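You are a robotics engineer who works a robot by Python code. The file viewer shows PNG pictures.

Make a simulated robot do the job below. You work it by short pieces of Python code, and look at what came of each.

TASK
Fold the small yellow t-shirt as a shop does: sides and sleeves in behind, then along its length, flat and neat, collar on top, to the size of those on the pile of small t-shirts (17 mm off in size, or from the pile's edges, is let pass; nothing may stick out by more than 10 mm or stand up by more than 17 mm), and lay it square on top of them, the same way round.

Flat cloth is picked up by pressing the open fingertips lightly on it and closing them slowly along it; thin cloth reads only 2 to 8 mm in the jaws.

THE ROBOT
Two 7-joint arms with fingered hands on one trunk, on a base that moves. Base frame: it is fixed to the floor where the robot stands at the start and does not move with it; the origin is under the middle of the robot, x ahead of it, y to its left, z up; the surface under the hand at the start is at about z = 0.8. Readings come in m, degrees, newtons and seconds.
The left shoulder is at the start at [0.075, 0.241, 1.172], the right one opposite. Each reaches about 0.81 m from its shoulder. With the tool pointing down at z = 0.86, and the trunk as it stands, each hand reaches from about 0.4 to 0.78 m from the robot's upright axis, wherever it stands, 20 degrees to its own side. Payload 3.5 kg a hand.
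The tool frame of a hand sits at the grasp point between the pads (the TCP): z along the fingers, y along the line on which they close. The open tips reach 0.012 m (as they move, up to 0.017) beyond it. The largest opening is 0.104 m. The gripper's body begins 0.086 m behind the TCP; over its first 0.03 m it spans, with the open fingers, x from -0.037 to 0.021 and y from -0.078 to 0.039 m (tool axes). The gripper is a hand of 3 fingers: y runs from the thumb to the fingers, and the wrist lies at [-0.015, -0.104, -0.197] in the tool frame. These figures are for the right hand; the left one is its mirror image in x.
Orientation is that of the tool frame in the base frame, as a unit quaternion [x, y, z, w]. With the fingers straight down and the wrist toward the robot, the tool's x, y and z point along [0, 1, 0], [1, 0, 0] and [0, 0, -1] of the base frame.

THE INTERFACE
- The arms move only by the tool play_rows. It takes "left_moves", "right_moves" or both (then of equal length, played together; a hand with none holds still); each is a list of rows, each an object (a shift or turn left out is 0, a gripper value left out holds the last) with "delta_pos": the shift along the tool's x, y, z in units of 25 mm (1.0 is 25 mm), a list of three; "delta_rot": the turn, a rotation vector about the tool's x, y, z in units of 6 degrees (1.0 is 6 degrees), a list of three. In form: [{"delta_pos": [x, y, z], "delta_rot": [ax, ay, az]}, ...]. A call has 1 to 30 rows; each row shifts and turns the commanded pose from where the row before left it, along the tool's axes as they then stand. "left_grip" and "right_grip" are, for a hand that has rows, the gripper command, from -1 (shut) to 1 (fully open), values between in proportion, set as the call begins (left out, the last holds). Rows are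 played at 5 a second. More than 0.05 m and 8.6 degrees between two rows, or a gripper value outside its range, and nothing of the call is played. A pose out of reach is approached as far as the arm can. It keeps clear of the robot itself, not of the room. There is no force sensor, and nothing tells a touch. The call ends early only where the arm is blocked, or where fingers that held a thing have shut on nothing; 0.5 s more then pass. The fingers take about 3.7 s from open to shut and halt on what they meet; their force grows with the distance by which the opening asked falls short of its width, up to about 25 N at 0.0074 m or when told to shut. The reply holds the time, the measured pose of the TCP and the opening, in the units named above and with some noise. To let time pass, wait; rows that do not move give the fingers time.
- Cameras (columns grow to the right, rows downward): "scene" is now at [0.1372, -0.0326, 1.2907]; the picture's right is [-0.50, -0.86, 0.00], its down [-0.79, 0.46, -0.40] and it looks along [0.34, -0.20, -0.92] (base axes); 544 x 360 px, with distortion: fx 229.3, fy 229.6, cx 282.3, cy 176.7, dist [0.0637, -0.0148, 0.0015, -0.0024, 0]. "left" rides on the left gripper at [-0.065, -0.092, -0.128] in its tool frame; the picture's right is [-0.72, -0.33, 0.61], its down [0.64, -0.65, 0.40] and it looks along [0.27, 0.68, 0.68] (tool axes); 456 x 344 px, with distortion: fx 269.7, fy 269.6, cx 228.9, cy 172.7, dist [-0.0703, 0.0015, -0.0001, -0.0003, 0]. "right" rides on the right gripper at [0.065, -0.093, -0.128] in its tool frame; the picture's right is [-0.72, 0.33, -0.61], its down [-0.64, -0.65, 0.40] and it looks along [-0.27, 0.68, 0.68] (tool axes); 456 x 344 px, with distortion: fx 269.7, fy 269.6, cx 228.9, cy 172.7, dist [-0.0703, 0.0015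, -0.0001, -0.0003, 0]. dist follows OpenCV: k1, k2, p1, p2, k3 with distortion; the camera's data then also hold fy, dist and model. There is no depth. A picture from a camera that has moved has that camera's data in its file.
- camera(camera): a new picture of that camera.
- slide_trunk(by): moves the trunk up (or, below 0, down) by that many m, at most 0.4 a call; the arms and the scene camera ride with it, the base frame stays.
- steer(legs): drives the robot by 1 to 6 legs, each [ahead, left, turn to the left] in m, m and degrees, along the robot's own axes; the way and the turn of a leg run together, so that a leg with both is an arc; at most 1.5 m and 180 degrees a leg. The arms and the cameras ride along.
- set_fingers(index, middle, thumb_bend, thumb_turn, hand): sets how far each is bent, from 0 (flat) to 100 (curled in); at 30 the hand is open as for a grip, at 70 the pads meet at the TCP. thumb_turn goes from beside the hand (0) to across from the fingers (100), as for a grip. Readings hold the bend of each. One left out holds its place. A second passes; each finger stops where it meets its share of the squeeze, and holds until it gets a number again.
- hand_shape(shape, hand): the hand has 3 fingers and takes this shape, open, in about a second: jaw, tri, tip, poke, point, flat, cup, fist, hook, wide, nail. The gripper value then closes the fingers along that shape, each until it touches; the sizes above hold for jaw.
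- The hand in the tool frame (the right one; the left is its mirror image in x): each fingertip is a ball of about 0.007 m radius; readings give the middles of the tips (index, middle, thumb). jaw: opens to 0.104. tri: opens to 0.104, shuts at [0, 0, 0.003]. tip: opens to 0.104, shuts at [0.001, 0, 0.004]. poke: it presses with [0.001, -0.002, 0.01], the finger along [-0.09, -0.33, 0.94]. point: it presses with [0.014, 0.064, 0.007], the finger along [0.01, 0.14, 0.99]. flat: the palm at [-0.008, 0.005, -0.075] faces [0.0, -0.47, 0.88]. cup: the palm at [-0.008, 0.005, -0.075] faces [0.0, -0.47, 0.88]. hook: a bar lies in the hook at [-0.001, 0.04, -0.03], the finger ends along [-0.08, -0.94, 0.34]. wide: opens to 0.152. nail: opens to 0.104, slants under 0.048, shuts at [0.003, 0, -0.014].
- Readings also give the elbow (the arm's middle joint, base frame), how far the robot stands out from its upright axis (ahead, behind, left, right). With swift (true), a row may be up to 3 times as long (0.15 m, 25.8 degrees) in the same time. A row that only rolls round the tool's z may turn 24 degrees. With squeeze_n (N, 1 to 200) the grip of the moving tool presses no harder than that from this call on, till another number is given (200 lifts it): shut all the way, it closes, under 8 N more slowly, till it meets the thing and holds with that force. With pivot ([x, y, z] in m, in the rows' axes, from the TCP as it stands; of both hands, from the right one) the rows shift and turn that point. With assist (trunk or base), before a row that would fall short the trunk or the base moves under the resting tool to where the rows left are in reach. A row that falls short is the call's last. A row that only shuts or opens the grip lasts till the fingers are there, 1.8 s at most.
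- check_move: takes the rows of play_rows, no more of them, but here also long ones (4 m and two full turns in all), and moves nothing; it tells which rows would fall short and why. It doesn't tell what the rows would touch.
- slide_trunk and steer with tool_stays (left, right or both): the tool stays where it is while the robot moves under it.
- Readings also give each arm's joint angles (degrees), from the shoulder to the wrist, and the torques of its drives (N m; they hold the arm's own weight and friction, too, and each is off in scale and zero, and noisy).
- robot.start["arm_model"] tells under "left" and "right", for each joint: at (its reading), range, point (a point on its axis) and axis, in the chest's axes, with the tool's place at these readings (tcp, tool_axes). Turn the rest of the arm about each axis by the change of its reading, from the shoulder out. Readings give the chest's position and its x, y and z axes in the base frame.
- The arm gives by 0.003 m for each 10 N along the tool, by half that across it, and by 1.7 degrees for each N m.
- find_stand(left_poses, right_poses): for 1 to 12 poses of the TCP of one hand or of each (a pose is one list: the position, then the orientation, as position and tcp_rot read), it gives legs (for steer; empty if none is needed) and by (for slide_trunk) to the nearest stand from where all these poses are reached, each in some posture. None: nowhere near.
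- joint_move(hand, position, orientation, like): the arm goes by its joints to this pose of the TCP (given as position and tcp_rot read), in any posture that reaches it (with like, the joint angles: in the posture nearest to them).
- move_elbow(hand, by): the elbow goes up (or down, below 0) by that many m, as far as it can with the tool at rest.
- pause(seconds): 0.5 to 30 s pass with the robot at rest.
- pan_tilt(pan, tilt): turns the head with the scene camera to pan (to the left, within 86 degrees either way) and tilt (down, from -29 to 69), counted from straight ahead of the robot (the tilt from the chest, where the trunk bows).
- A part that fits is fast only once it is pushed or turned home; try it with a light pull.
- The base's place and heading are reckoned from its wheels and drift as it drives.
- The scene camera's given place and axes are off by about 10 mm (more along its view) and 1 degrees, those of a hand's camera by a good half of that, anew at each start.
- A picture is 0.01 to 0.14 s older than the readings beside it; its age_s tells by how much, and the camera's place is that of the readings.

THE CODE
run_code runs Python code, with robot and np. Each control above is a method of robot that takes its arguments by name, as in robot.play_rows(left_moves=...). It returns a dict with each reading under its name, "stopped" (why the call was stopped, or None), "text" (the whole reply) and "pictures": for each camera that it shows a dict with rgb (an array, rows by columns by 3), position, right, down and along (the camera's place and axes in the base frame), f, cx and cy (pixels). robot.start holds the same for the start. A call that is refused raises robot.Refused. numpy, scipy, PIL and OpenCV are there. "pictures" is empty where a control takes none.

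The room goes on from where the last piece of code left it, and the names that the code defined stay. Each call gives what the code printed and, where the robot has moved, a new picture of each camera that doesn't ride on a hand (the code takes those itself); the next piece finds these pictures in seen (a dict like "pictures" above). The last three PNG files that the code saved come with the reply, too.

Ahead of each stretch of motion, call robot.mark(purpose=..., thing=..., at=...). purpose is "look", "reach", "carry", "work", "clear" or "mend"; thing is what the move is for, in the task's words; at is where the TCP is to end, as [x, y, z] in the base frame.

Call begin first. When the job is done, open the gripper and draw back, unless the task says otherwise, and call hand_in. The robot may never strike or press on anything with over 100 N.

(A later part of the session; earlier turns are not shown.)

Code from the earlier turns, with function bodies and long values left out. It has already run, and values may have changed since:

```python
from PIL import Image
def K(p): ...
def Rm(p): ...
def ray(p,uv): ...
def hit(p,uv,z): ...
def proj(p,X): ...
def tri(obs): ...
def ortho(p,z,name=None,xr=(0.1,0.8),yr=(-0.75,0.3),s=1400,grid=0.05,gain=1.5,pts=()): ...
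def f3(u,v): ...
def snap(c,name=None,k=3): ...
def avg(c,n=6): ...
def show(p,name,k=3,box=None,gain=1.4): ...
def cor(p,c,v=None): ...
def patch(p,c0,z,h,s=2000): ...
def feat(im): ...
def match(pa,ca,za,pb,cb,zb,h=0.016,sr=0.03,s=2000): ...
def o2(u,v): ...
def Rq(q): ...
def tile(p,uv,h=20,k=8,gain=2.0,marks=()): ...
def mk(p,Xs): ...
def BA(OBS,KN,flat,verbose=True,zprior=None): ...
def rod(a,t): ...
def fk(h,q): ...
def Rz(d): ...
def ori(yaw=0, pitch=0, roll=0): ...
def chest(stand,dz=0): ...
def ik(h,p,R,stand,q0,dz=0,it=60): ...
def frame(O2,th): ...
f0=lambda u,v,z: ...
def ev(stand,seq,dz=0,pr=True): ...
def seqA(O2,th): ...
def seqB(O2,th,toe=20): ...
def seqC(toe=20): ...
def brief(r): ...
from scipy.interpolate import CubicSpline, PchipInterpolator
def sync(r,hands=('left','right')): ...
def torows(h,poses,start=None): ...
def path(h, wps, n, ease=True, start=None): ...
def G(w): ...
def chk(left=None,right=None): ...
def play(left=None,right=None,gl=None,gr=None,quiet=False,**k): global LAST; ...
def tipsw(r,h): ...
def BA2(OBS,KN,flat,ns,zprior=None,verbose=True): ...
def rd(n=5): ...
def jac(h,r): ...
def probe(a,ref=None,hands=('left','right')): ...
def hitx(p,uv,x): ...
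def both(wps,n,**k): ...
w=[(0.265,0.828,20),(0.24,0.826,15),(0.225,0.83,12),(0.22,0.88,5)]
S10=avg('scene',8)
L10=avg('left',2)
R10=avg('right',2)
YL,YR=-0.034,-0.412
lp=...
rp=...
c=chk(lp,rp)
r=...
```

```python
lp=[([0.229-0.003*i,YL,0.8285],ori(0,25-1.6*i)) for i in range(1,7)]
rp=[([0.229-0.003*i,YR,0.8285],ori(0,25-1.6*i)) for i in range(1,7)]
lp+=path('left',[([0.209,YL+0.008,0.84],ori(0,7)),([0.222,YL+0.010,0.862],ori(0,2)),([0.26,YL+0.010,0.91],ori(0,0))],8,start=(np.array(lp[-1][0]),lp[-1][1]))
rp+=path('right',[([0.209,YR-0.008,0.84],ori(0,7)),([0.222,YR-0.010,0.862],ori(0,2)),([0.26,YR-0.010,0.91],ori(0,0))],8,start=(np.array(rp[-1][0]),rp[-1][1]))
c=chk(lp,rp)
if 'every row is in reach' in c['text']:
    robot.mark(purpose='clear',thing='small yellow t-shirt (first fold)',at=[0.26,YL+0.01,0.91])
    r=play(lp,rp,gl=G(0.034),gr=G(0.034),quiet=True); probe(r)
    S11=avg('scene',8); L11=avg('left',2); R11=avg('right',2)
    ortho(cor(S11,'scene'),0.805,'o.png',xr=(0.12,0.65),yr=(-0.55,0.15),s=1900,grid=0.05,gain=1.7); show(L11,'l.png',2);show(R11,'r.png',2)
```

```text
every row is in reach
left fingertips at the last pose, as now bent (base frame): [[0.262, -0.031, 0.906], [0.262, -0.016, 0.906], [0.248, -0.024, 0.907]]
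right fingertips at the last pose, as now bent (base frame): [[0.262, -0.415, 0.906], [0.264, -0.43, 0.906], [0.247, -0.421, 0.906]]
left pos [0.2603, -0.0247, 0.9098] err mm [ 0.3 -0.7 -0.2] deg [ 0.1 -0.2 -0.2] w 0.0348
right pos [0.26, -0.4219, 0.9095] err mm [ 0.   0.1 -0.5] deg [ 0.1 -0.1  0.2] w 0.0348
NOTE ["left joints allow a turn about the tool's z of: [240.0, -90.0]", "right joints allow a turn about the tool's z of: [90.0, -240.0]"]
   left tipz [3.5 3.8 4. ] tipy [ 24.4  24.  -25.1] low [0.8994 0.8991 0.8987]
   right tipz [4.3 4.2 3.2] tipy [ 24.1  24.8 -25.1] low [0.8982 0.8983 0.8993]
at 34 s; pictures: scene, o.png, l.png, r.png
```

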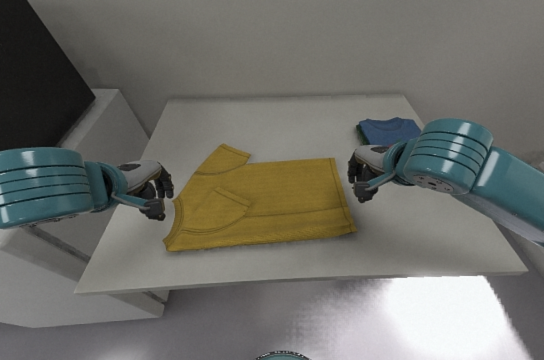

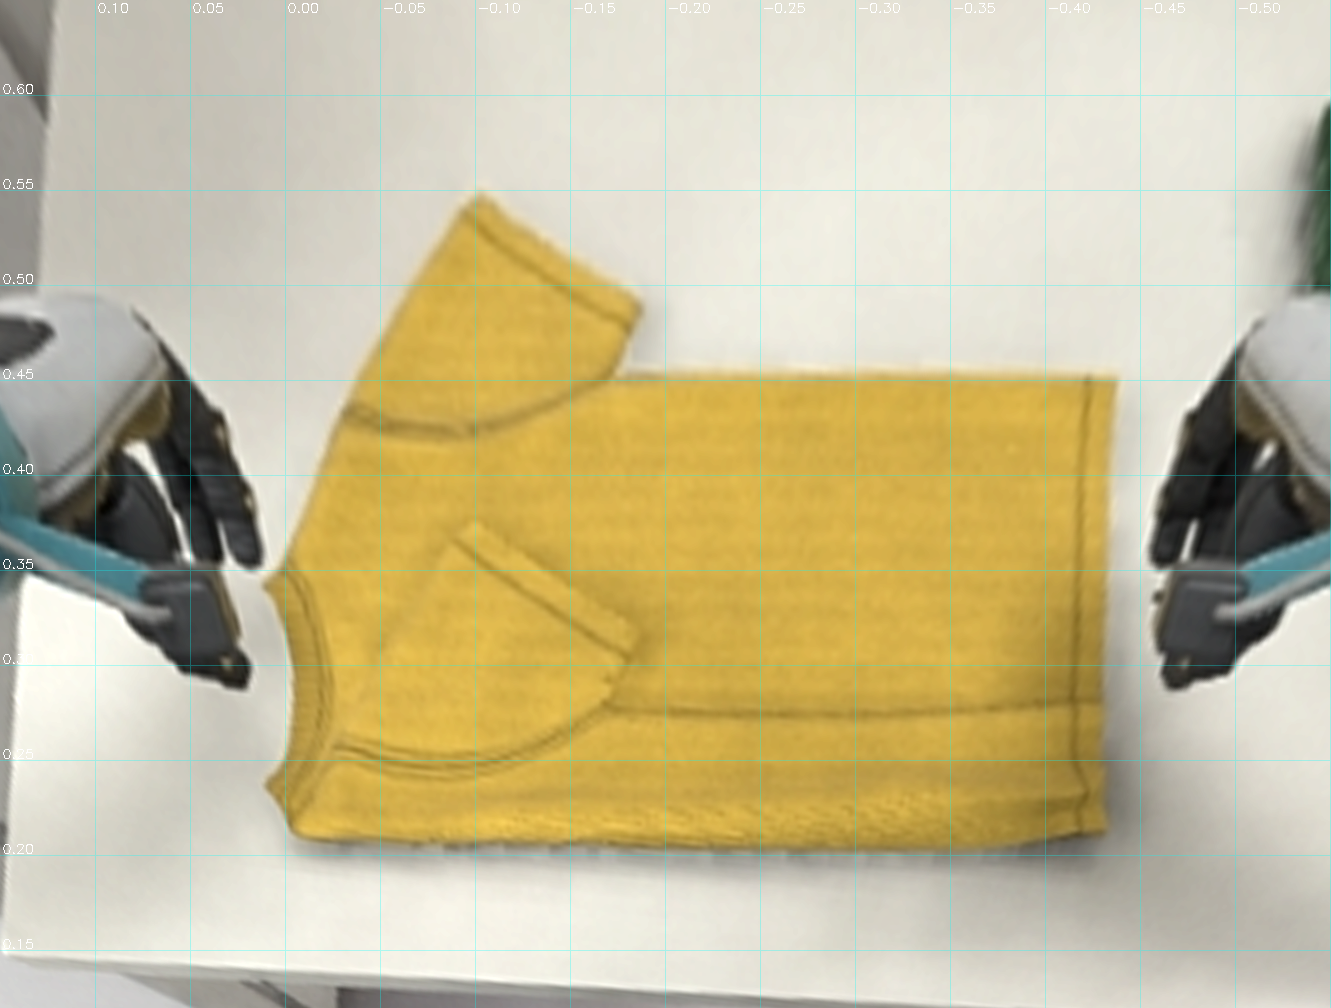

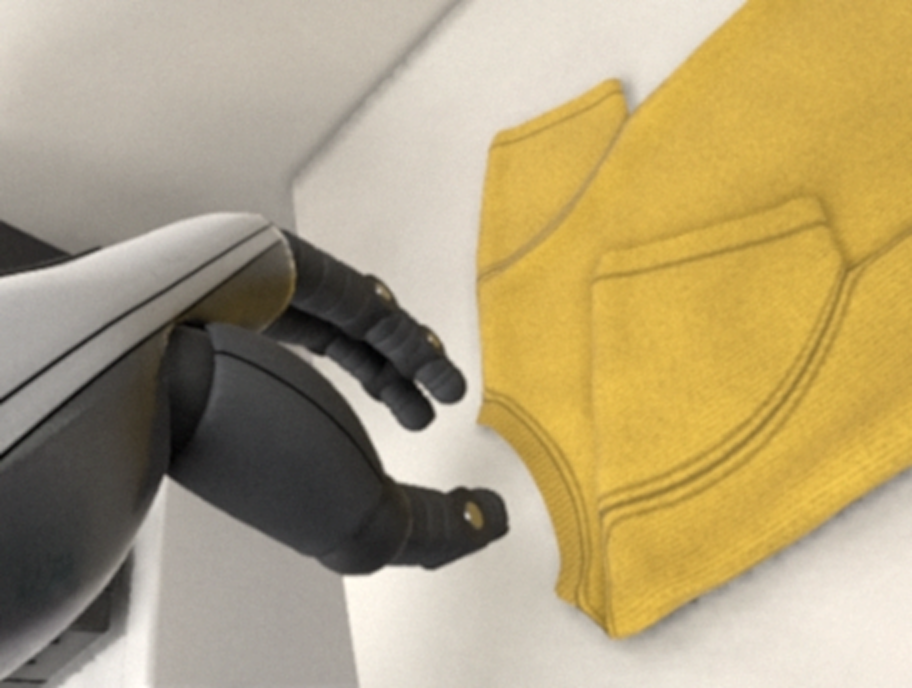

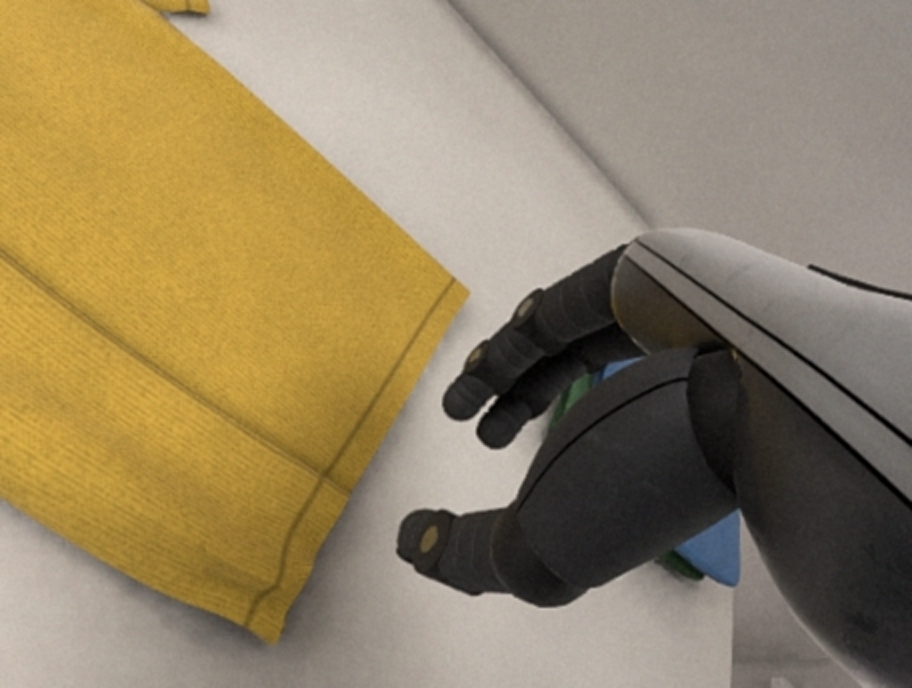

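```python
robot.mark(purpose='reach',thing='small yellow t-shirt (far sleeve and far hem corner)',at=[0.514,-0.104,0.8125])
R1=ori(0,0.5)
lp=path('left',[([0.42,-0.075,0.89],R1),([0.505,-0.102,0.855],R1),([0.514,-0.104,0.83],R1)],11)
rp=path('right',[([0.36,-0.42,0.89],R1),([0.42,-0.418,0.855],R1),([0.427,-0.418,0.83],R1)],11)
r=play(lp,rp,gl=G(0.030),gr=G(0.030),quiet=True); probe(r)
L12=avg('left',3); R12=avg('right',3)
a=ortho(cor(L12,'left'),0.803,None,xr=(0.42,0.60),yr=(-0.21,-0.03),s=3500,grid=0.02,pts=tipsw(r,'left'))
b=ortho(cor(R12,'right'),0.803,None,xr=(0.33,0.51),yr=(-0.49,-0.31),s=3500,grid=0.02,pts=tipsw(r,'right'))
Image.fromarray(np.hstack([a[:625,:625],b[:625,:625]])).save('o.png')
```

```text
left pos [0.5147, -0.1033, 0.8296] err mm [ 0.7  0.7 -0.4] deg [0.1 0.1 0. ] w 0.0295
right pos [0.4272, -0.4181, 0.8296] err mm [ 0.2 -0.1 -0.4] deg [-0.   0.2  0.2] w 0.0278
NOTE ["left joints allow a turn about the tool's z of: [30.0, -40.0]", "right joints allow a turn about the tool's z of: [100.0, -90.0]"]
   left tipz [4.4 4.1 2.7] tipy [ 21.1  21.9 -23.6] low [0.8183 0.8187 0.8197]
   right tipz [4.  3.8 3. ] tipy [ 22.3  21.6 -22.5] low [0.8187 0.8189 0.8195]
at 37 s; pictures: scene, o.png
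```

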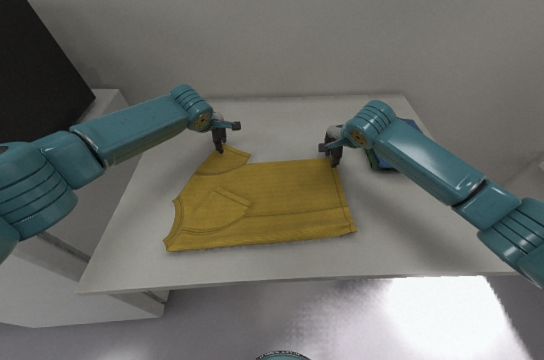

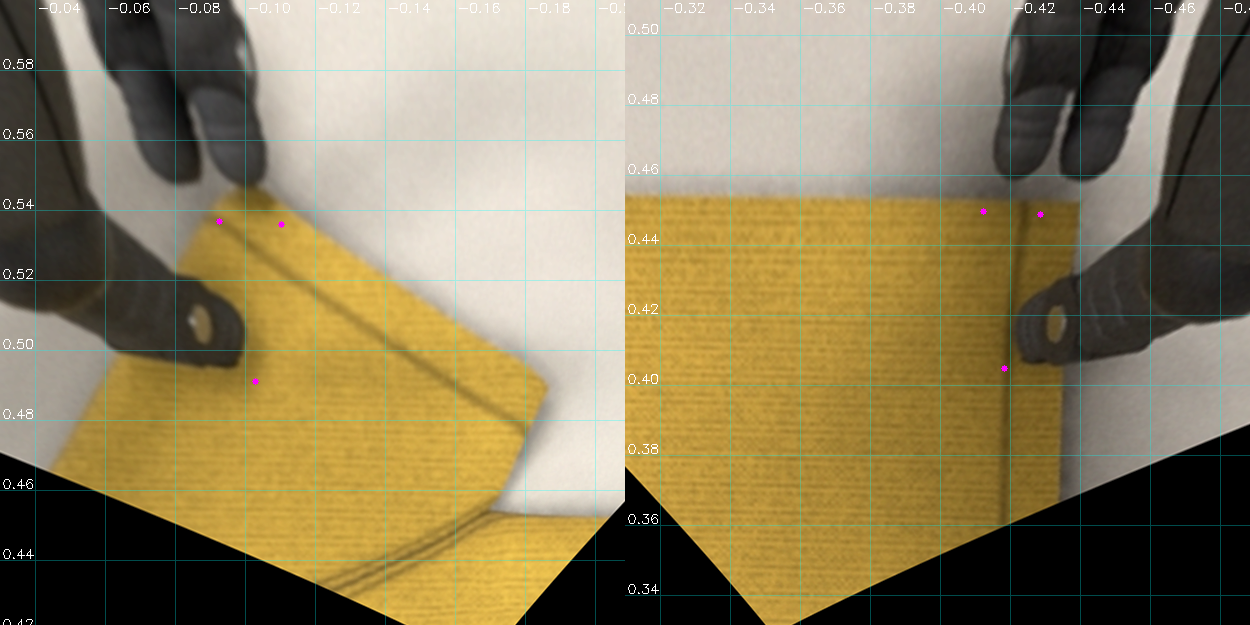

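```python
r=play(path('left',[([0.516,-0.104,0.8125],R1)],3),path('right',[([0.429,-0.419,0.8125],R1)],3),quiet=True); probe(r)
robot.mark(purpose='work',thing='small yellow t-shirt (pinch the far side)',at=[0.508,-0.104,0.8125])
sh=[0.001,0.003,0.005,0.007,0.008,0.008,0.008]
r=play([([0.516-s,-0.104,0.8125],R1) for s in sh],[([0.429-s,-0.419,0.8125],R1) for s in sh],gl=-1,gr=-1,quiet=True); probe(r)
L13=avg('left',2); R13=avg('right',2); show(L13,'l.png',4,box=(150,120,380,300));show(R13,'r.png',4,box=(80,120,310,300))
```

```text
left pos [0.5163, -0.1038, 0.8136] err mm [0.3 0.2 1.1] deg [ 0.1 -0.1  0. ] w 0.0295
right pos [0.4289, -0.4188, 0.8138] err mm [-0.1  0.2  1.3] deg [0.1 0.1 0.2] w 0.0283
NOTE ["left joints allow a turn about the tool's z of: [30.0, -30.0]", "right joints allow a turn about the tool's z of: [90.0, -80.0]"]
   left tipz [4.7 4.1 2.7] tipy [ 20.8  21.9 -23.6] low [0.8021 0.8027 0.8037]
   right tipz [4.  3.8 3. ] tipy [ 22.3  21.6 -22.5] low [0.803  0.8031 0.8036]
left pos [0.5083, -0.1035, 0.8135] err mm [0.3 0.5 1. ] deg [0.2 0.  0. ] w 0.0
right pos [0.4217, -0.4185, 0.8144] err mm [0.7 0.5 1.9] deg [0.2 0.  0.2] w 0.0
NOTE ["left joints allow a turn about the tool's z of: [30.0, -40.0]", "right joints allow a turn about the tool's z of: [100.0, -90.0]"]
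   left tipz [3.6 1.6 3.1] tipy [ 4.2 -6.  -6.5] low [0.8029 0.8049 0.8033]
   right tipz [3.8 2.4 4. ] tipy [ 0.9 -0.5 -9.3] low [0.8036 0.805  0.8033]
at 41 s; pictures: scene, l.png, r.png
```

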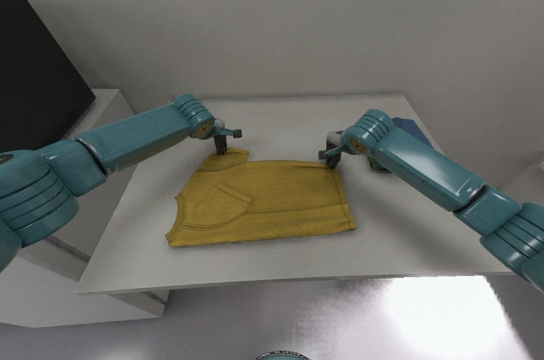

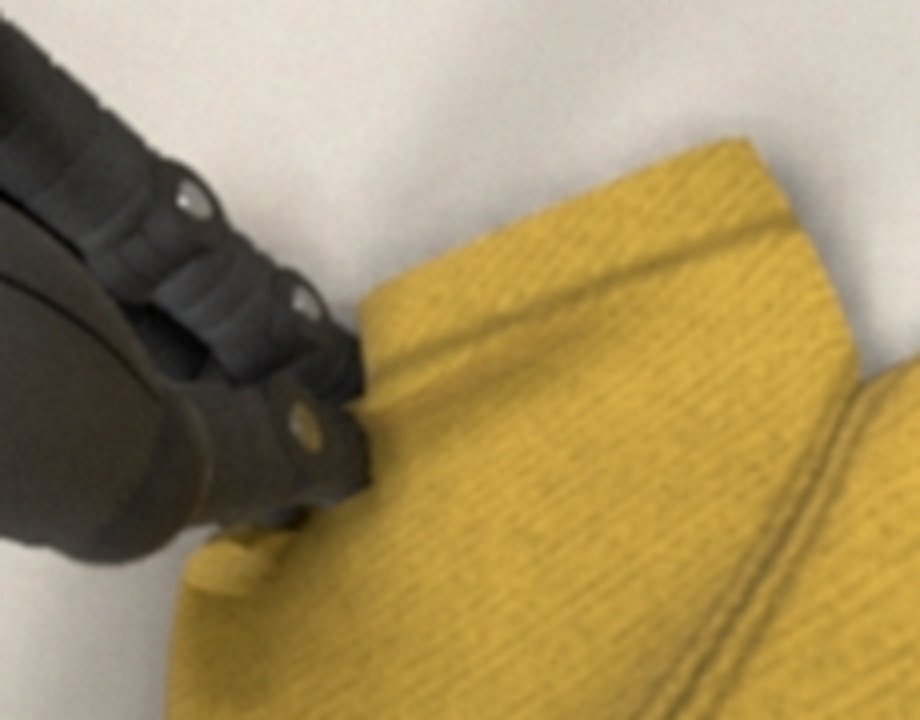

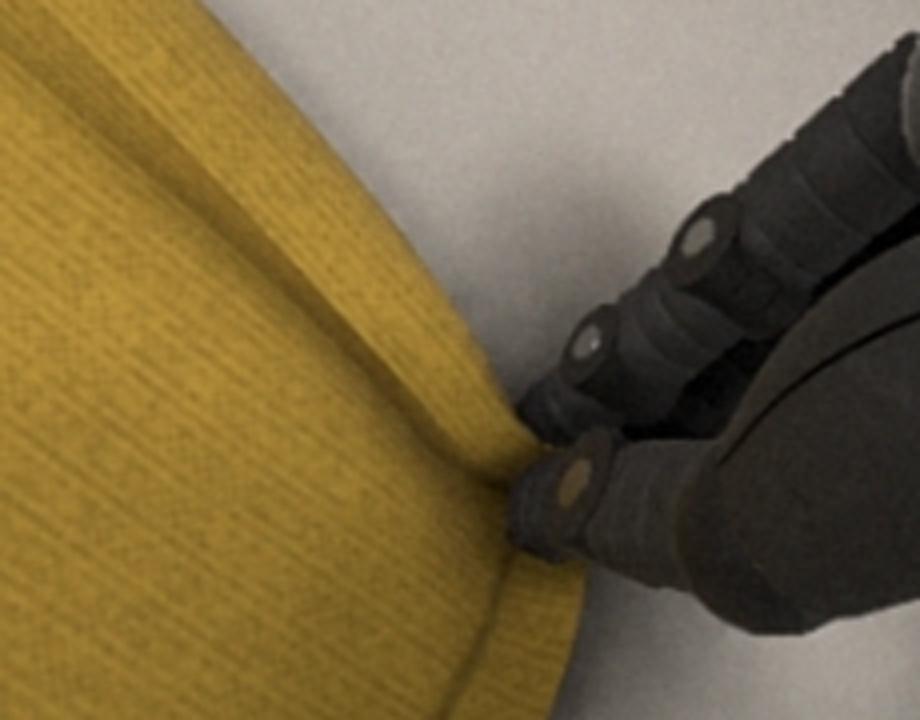

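```python
S13=avg('scene',8)
ortho(cor(S13,'scene'),0.805,'o.png',xr=(0.15,0.60),yr=(-0.5,0.08),s=2400,grid=0.05,gain=1.7);
```

```text
at 41 s; pictures: o.png
```

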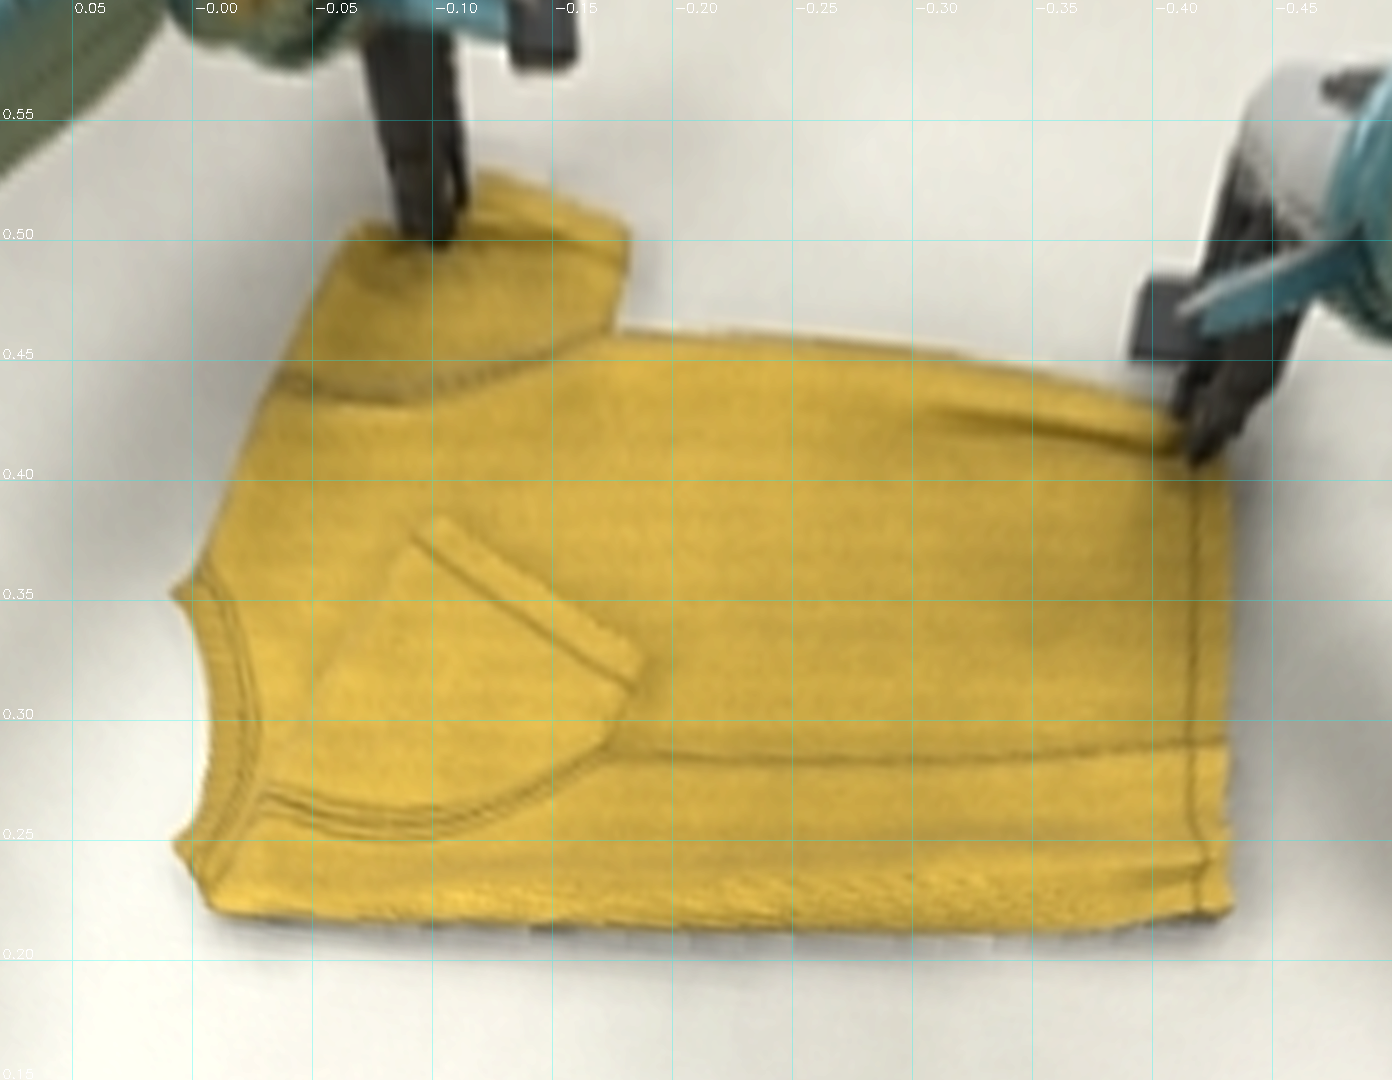

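```python
def arc(pts,y,n):
    pts=np.array(pts,float); t=np.arange(1,n+1)/n; t=0.5*t+0.5*(0.5-0.5*np.cos(np.pi*t))
    q=PchipInterpolator(np.linspace(0,1,len(pts)),pts)(t)
    return [([a[0],y,a[1]],ori(0,a[2])) for a in q]
lp=arc([(0.508,0.8125,0.5),(0.497,0.852,8),(0.462,0.888,17),(0.41,0.903,26),(0.36,0.89,34),(0.325,0.862,40)],-0.104,18)
rp=arc([(0.421,0.8125,0.5),(0.42,0.823,8),(0.415,0.83,17),(0.407,0.834,26),(0.399,0.836,34),(0.393,0.836,40)],-0.419,18)
c=chk(lp+[([0.30,-0.104,0.836],ori(0,42)),([0.27,-0.104,0.845],ori(0,35))],rp+[([0.38,-0.419,0.834],ori(0,45)),([0.35,-0.419,0.84],ori(0,45))])
if 'every row is in reach' in c['text']:
    robot.mark(purpose='work',thing='small yellow t-shirt (fold the second side and sleeve in)',at=[0.302,-0.104,0.836])
    r=play(lp,rp,quiet=True); probe(r)
    S14=avg('scene',8); L14=avg('left',2); R14=avg('right',2)
    ortho(cor(S14,'scene'),0.805,'o.png',xr=(0.15,0.60),yr=(-0.5,0.08),s=2400,grid=0.05,gain=1.7); show(L14,'l.png',2);show(R14,'r.png',2)
```

```text
every row is in reach
left fingertips at the last pose, as now bent (base frame): [[0.276, -0.111, 0.843], [0.266, -0.094, 0.84], [0.266, -0.104, 0.838]]
right fingertips at the last pose, as now bent (base frame): [[0.354, -0.412, 0.838], [0.351, -0.429, 0.837], [0.346, -0.418, 0.83]]
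left pos [0.3251, -0.104, 0.8612] err mm [ 0.1  0.  -0.8] deg [ 0.  -0.1  0.1] w 0.0
right pos [0.393, -0.4184, 0.836] err mm [0.  0.6 0. ] deg [ 0.3 -0.   0.2] w 0.0
NOTE ["left joints allow a turn about the tool's z of: [110.0, -100.0]", "right joints allow a turn about the tool's z of: [100.0, -320.0]"]
   left tipz [4.8 1.6 2.8] tipy [ 4.4 -6.  -6.1] low [0.8534 0.8491 0.8481]
   right tipz [4.  2.4 3.9] tipy [  1.4  -0.5 -10.7] low [0.8269 0.8268 0.8191]
at 45 s; pictures: scene, o.png, l.png, r.png
```

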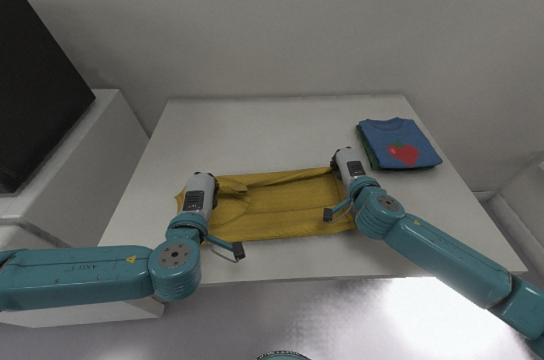

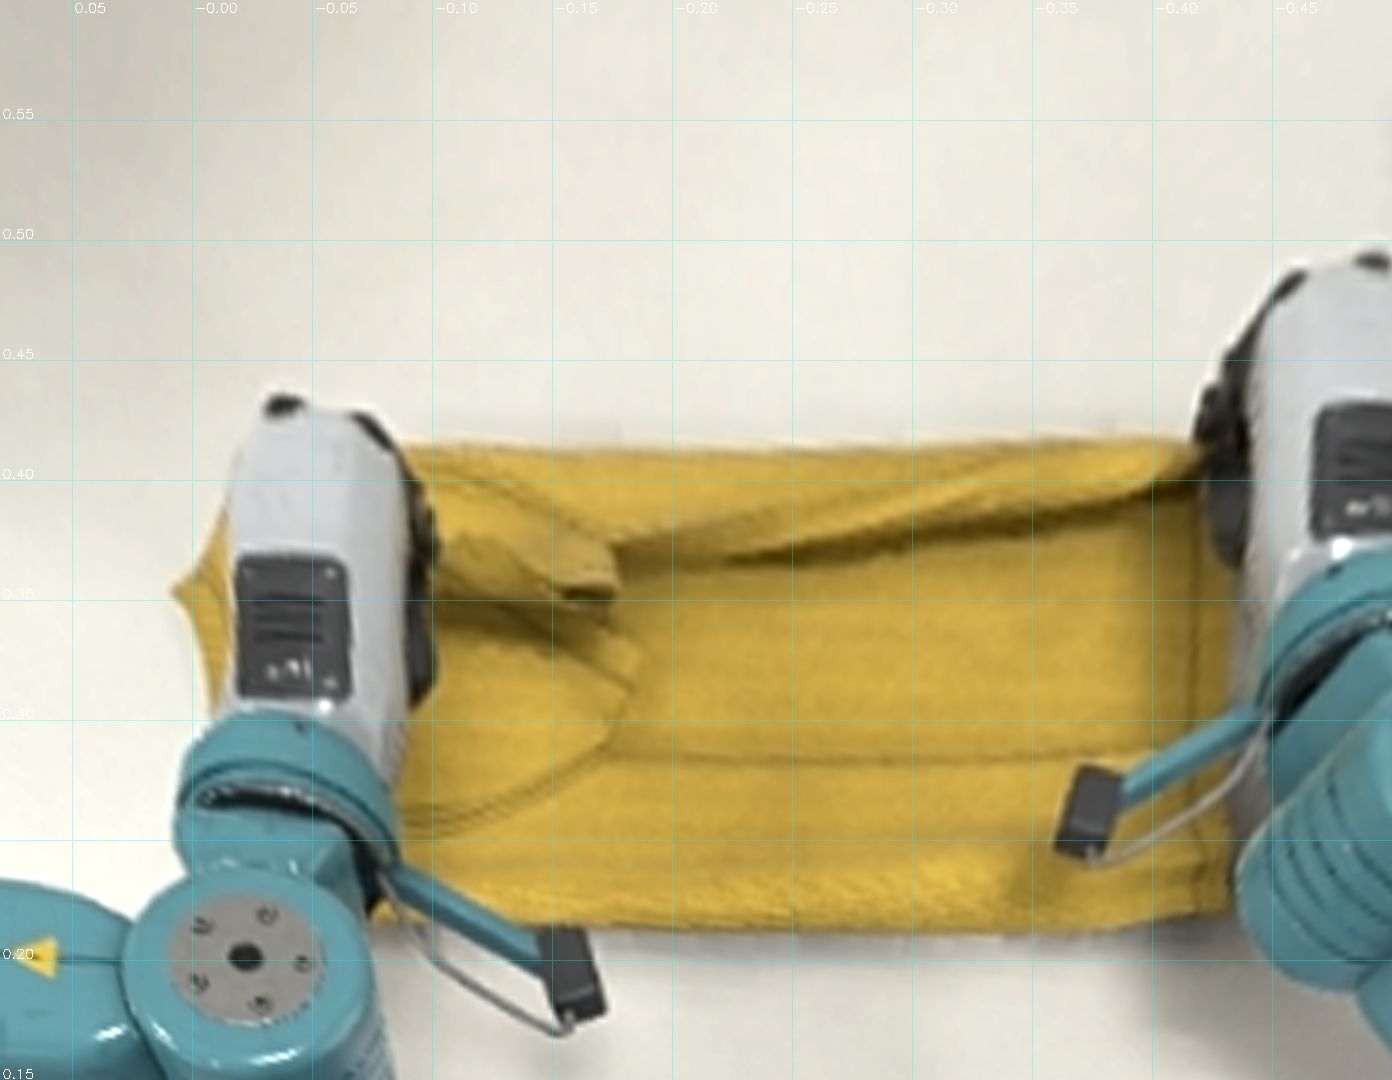

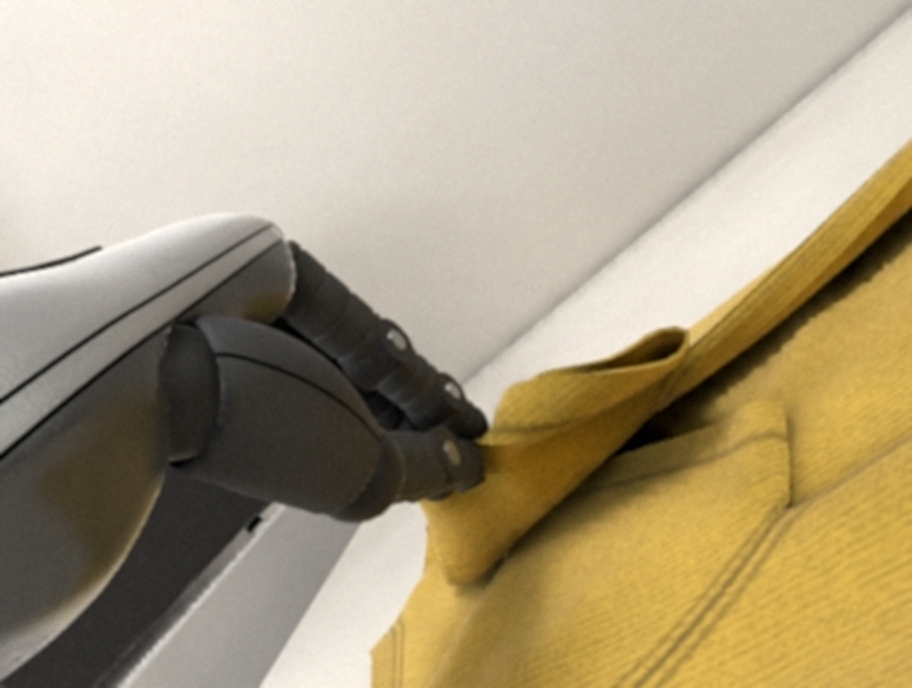

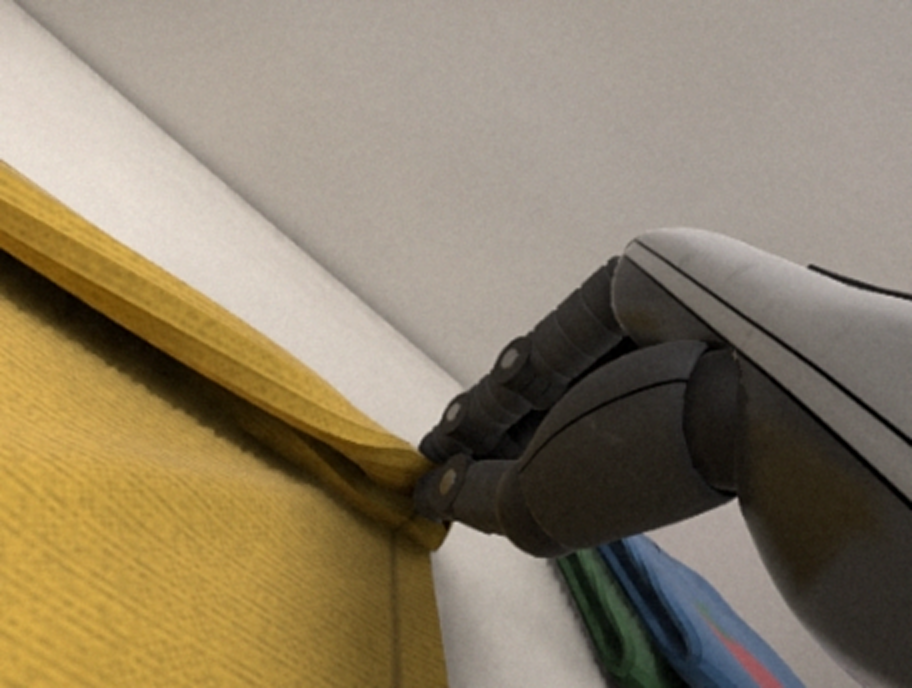

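```python
lp=path('left',[([0.306,-0.104,0.848],ori(0,42)),([0.292,-0.104,0.838],ori(0,42))],6)
rp=path('right',[([0.383,-0.419,0.834],ori(0,43)),([0.372,-0.419,0.832],ori(0,45))],6)
r=play(lp,rp,quiet=True); probe(r)
S14=avg('scene',8); L14=avg('left',2); R14=avg('right',2)
ortho(cor(S14,'scene'),0.812,'o.png',xr=(0.15,0.50),yr=(-0.5,0.08),s=2400,grid=0.05,gain=1.7); show(L14,'l.png',2);show(R14,'r.png',2)
```

```text
left pos [0.2919, -0.1039, 0.8372] err mm [-0.1  0.1 -0.8] deg [-0.2  0.2  0.2] w 0.0
right pos [0.3717, -0.4193, 0.8323] err mm [-0.3 -0.3  0.3] deg [ 0.  -0.2  0.2] w 0.0
NOTE ["left joints allow a turn about the tool's z of: [110.0, -100.0]", "right joints allow a turn about the tool's z of: [80.0, -110.0]"]
   left tipz [4.8 1.6 2.8] tipy [ 4.4 -6.  -6.1] low [0.8296 0.825  0.824 ]
   right tipz [4.  2.4 4. ] tipy [  1.4  -0.5 -10.1] low [0.8235 0.8233 0.8153]
at 47 s; pictures: scene, o.png, l.png, r.png
```

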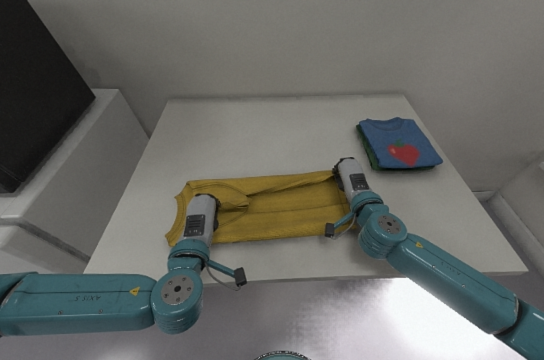

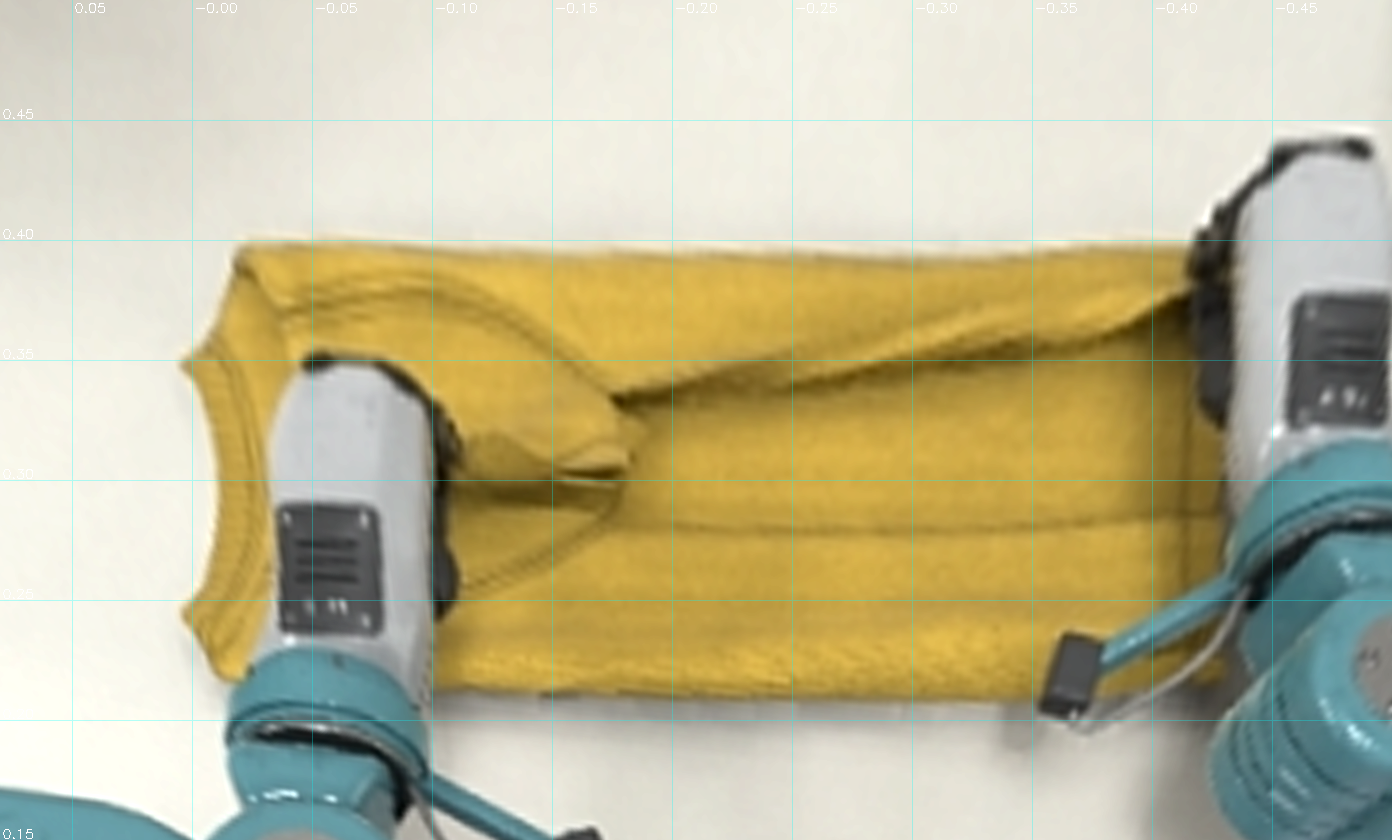

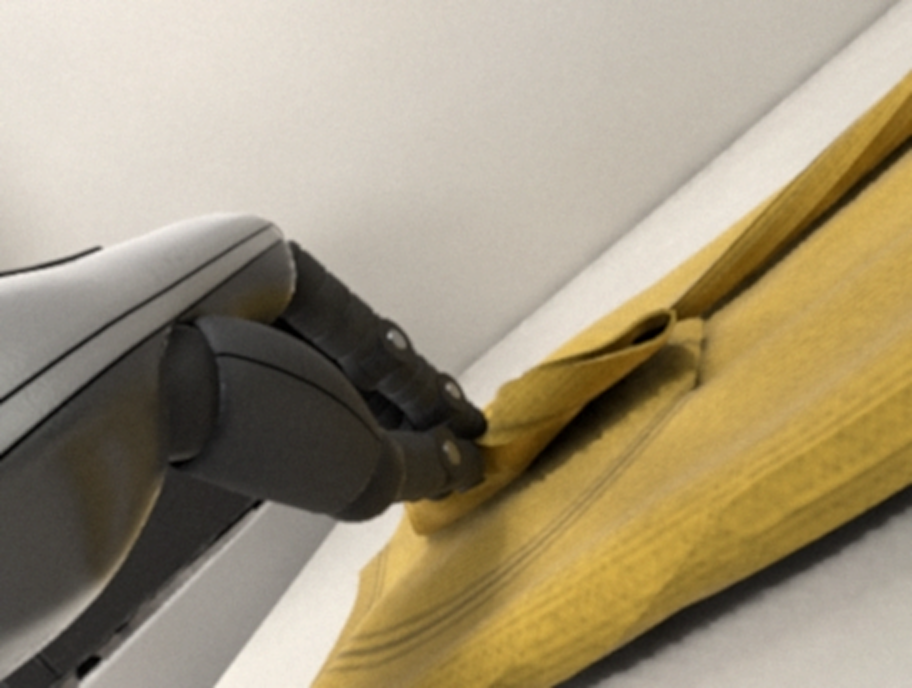

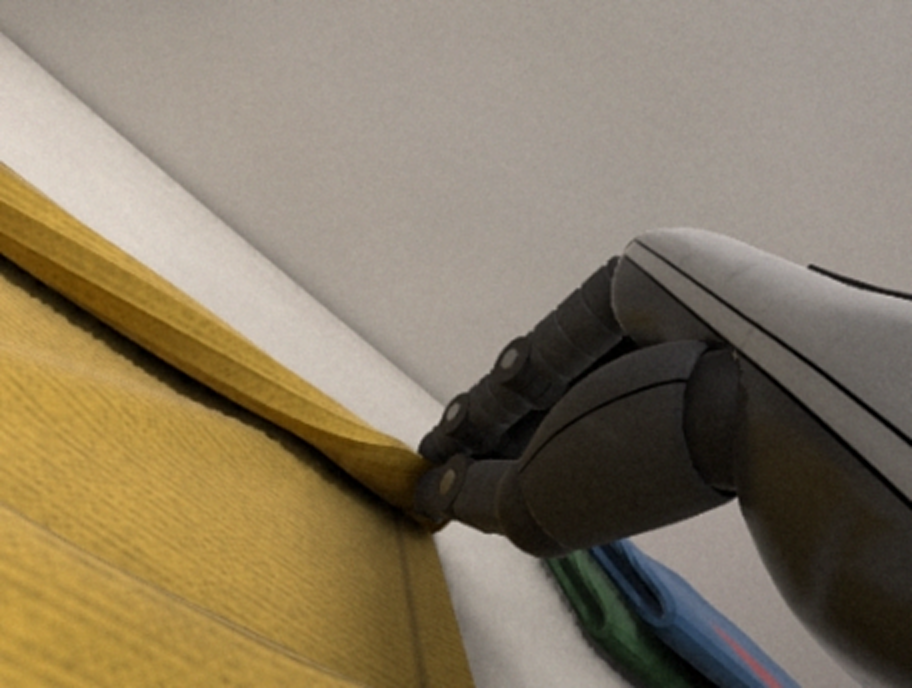

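```python
def arc2(pts,n):
    pts=np.array(pts,float); t=np.arange(1,n+1)/n
    q=PchipInterpolator(np.linspace(0,1,len(pts)),pts)(t)
    return [(a[:3],ori(0,a[3])) for a in q]
lp=arc2([(0.292,-0.104,0.838,42),(0.289,-0.104,0.838,39),(0.278,-0.104,0.838,30),(0.258,-0.104,0.837,18),(0.243,-0.10,0.842,8),(0.25,-0.07,0.875,2),(0.27,-0.04,0.92,0)],20)
rp=arc2([(0.372,-0.419,0.832,45),(0.364,-0.419,0.831,41),(0.352,-0.419,0.830,31),(0.332,-0.419,0.828,18),(0.312,-0.419,0.832,8),(0.305,-0.425,0.87,2),(0.31,-0.44,0.92,0)],20)
c=chk(lp,rp)
if 'every row is in reach' in c['text']:
    robot.mark(purpose='clear',thing='small yellow t-shirt (second fold)',at=[0.27,-0.04,0.92])
    r=play(lp,rp,gl=G(0.028),gr=G(0.028),quiet=True); brief(r)
    S15=avg('scene',8); L15=avg('left',2); R15=avg('right',2)
    ortho(cor(S15,'scene'),0.81,'o.png',xr=(0.15,0.50),yr=(-0.5,0.08),s=2400,grid=0.05,gain=1.7); show(L15,'l.png',2);show(R15,'r.png',2)
```

```text
every row is in reach
left fingertips at the last pose, as now bent (base frame): [[0.274, -0.047, 0.914], [0.264, -0.03, 0.918], [0.264, -0.04, 0.916]]
right fingertips at the last pose, as now bent (base frame): [[0.311, -0.434, 0.916], [0.309, -0.45, 0.916], [0.3, -0.439, 0.916]]
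left pos [0.2703, -0.0401, 0.9187] err mm [ 0.3 -0.1 -1.3] deg [0.1 0.2 0. ] w 0.0286
right pos [0.3097, -0.4405, 0.9197] err mm [-0.3 -0.5 -0.3] deg [ 0.2 -0.2  0.3] w 0.0288
NOTE ["left joints allow a turn about the tool's z of: [240.0, -90.0]", "right joints allow a turn about the tool's z of: [30.0, -220.0]"]
t 51.6 stopped None base [-0.186, -0.2138, -0.7] chest [-0.1323, -0.2182, 1.1754]
  left [0.2703, -0.0401, 0.9187] [0.707, 0.707, -0.001, -0.002] w 0.0286 q [75.2, 52.5, -76.4, 132.9, 39.8, -88.0, 77.6] elb [0.085, 0.242, 1.096]
     tips [[-0.0064, 0.0217, 0.0048], [0.0118, 0.0213, 0.0041], [-0.0001, -0.0216, 0.0034]] bend [59.0, 59.0, 59.0, 100.0] tq [5.51, 0.23, 8.1, 1.4, -0.65, 0.18, 0.23]
  right [0.3097, -0.4405, 0.9197] [0.705, 0.709, 0.002, 0.0] w 0.0288 q [46.7, 43.1, -37.8, 123.6, 33.8, -93.0, 48.0] elb [0.042, -0.654, 1.003]
     tips [[0.0061, 0.0214, 0.0032], [-0.0108, 0.0223, 0.0048], [-0.0001, -0.022, 0.0028]] bend [60.0, 59.0, 59.0, 100.0] tq [10.65, 3.34, 3.94, 2.03, -0.44, 0.46, -0.04]
at 52 s; pictures: scene, o.png, l.png, r.png
```

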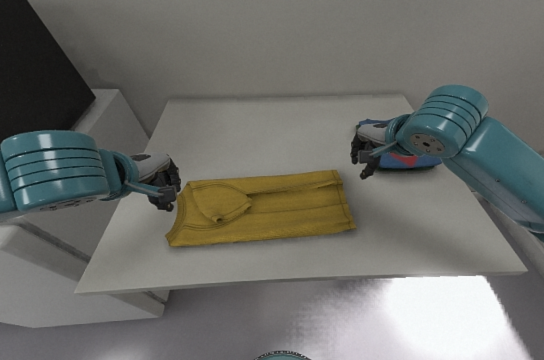

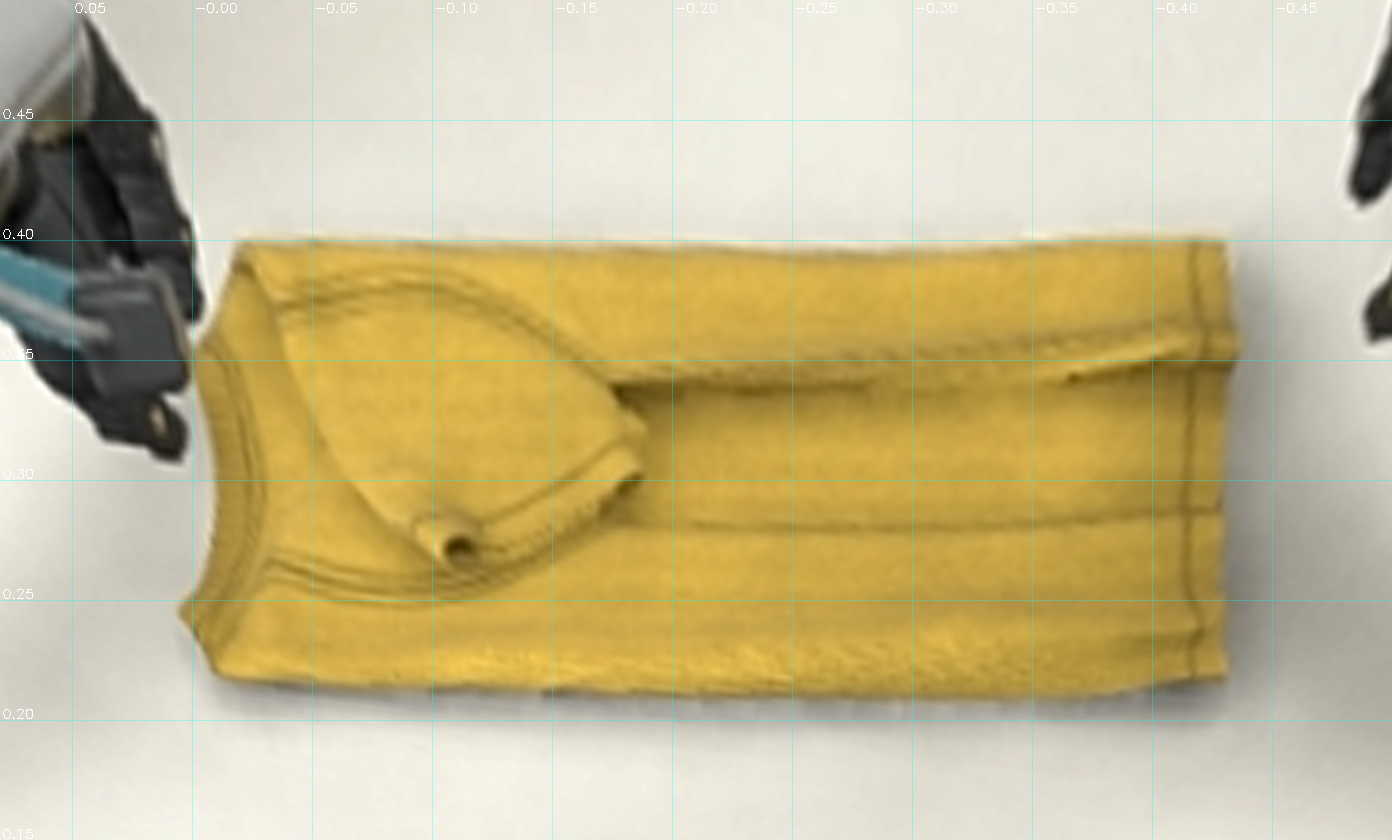

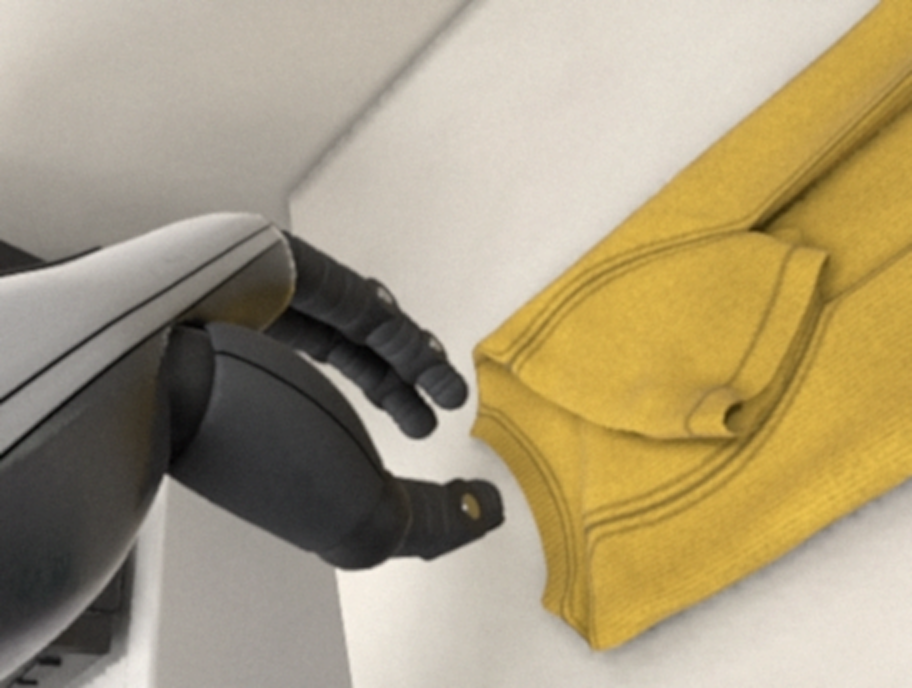

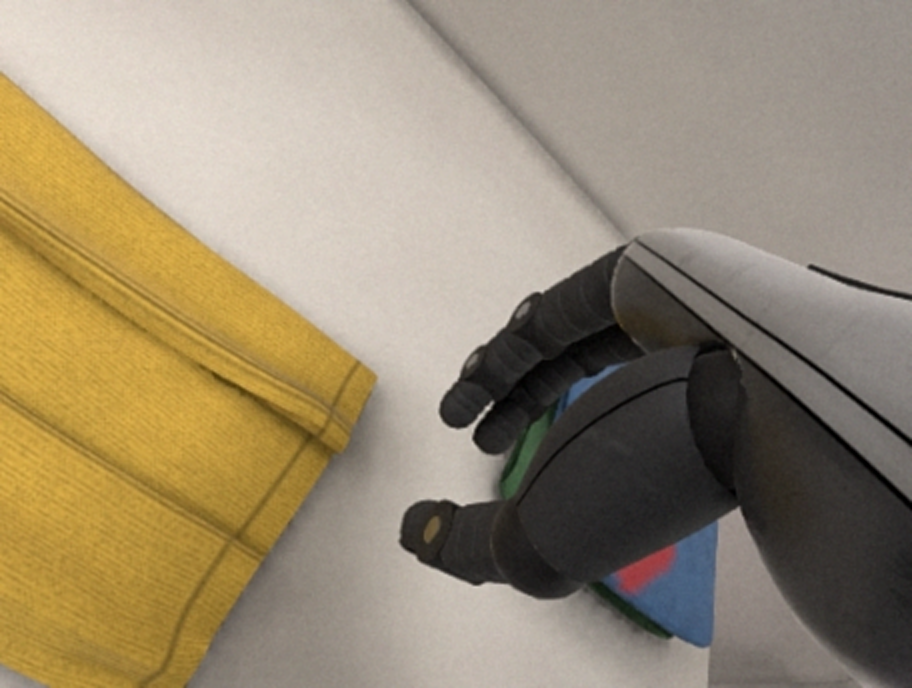

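```python
S15=avg('scene',12); L15=avg('left',6); R15=avg('right',6)
show(S15,'s.png',8,box=(160,160,365,255),gain=1.7); show(L15,'l.png',5,box=(220,90,456,340),gain=1.5); show(R15,'r.png',5,box=(0,120,230,344),gain=1.5)
```

```text
at 52 s; pictures: s.png, l.png, r.png
```

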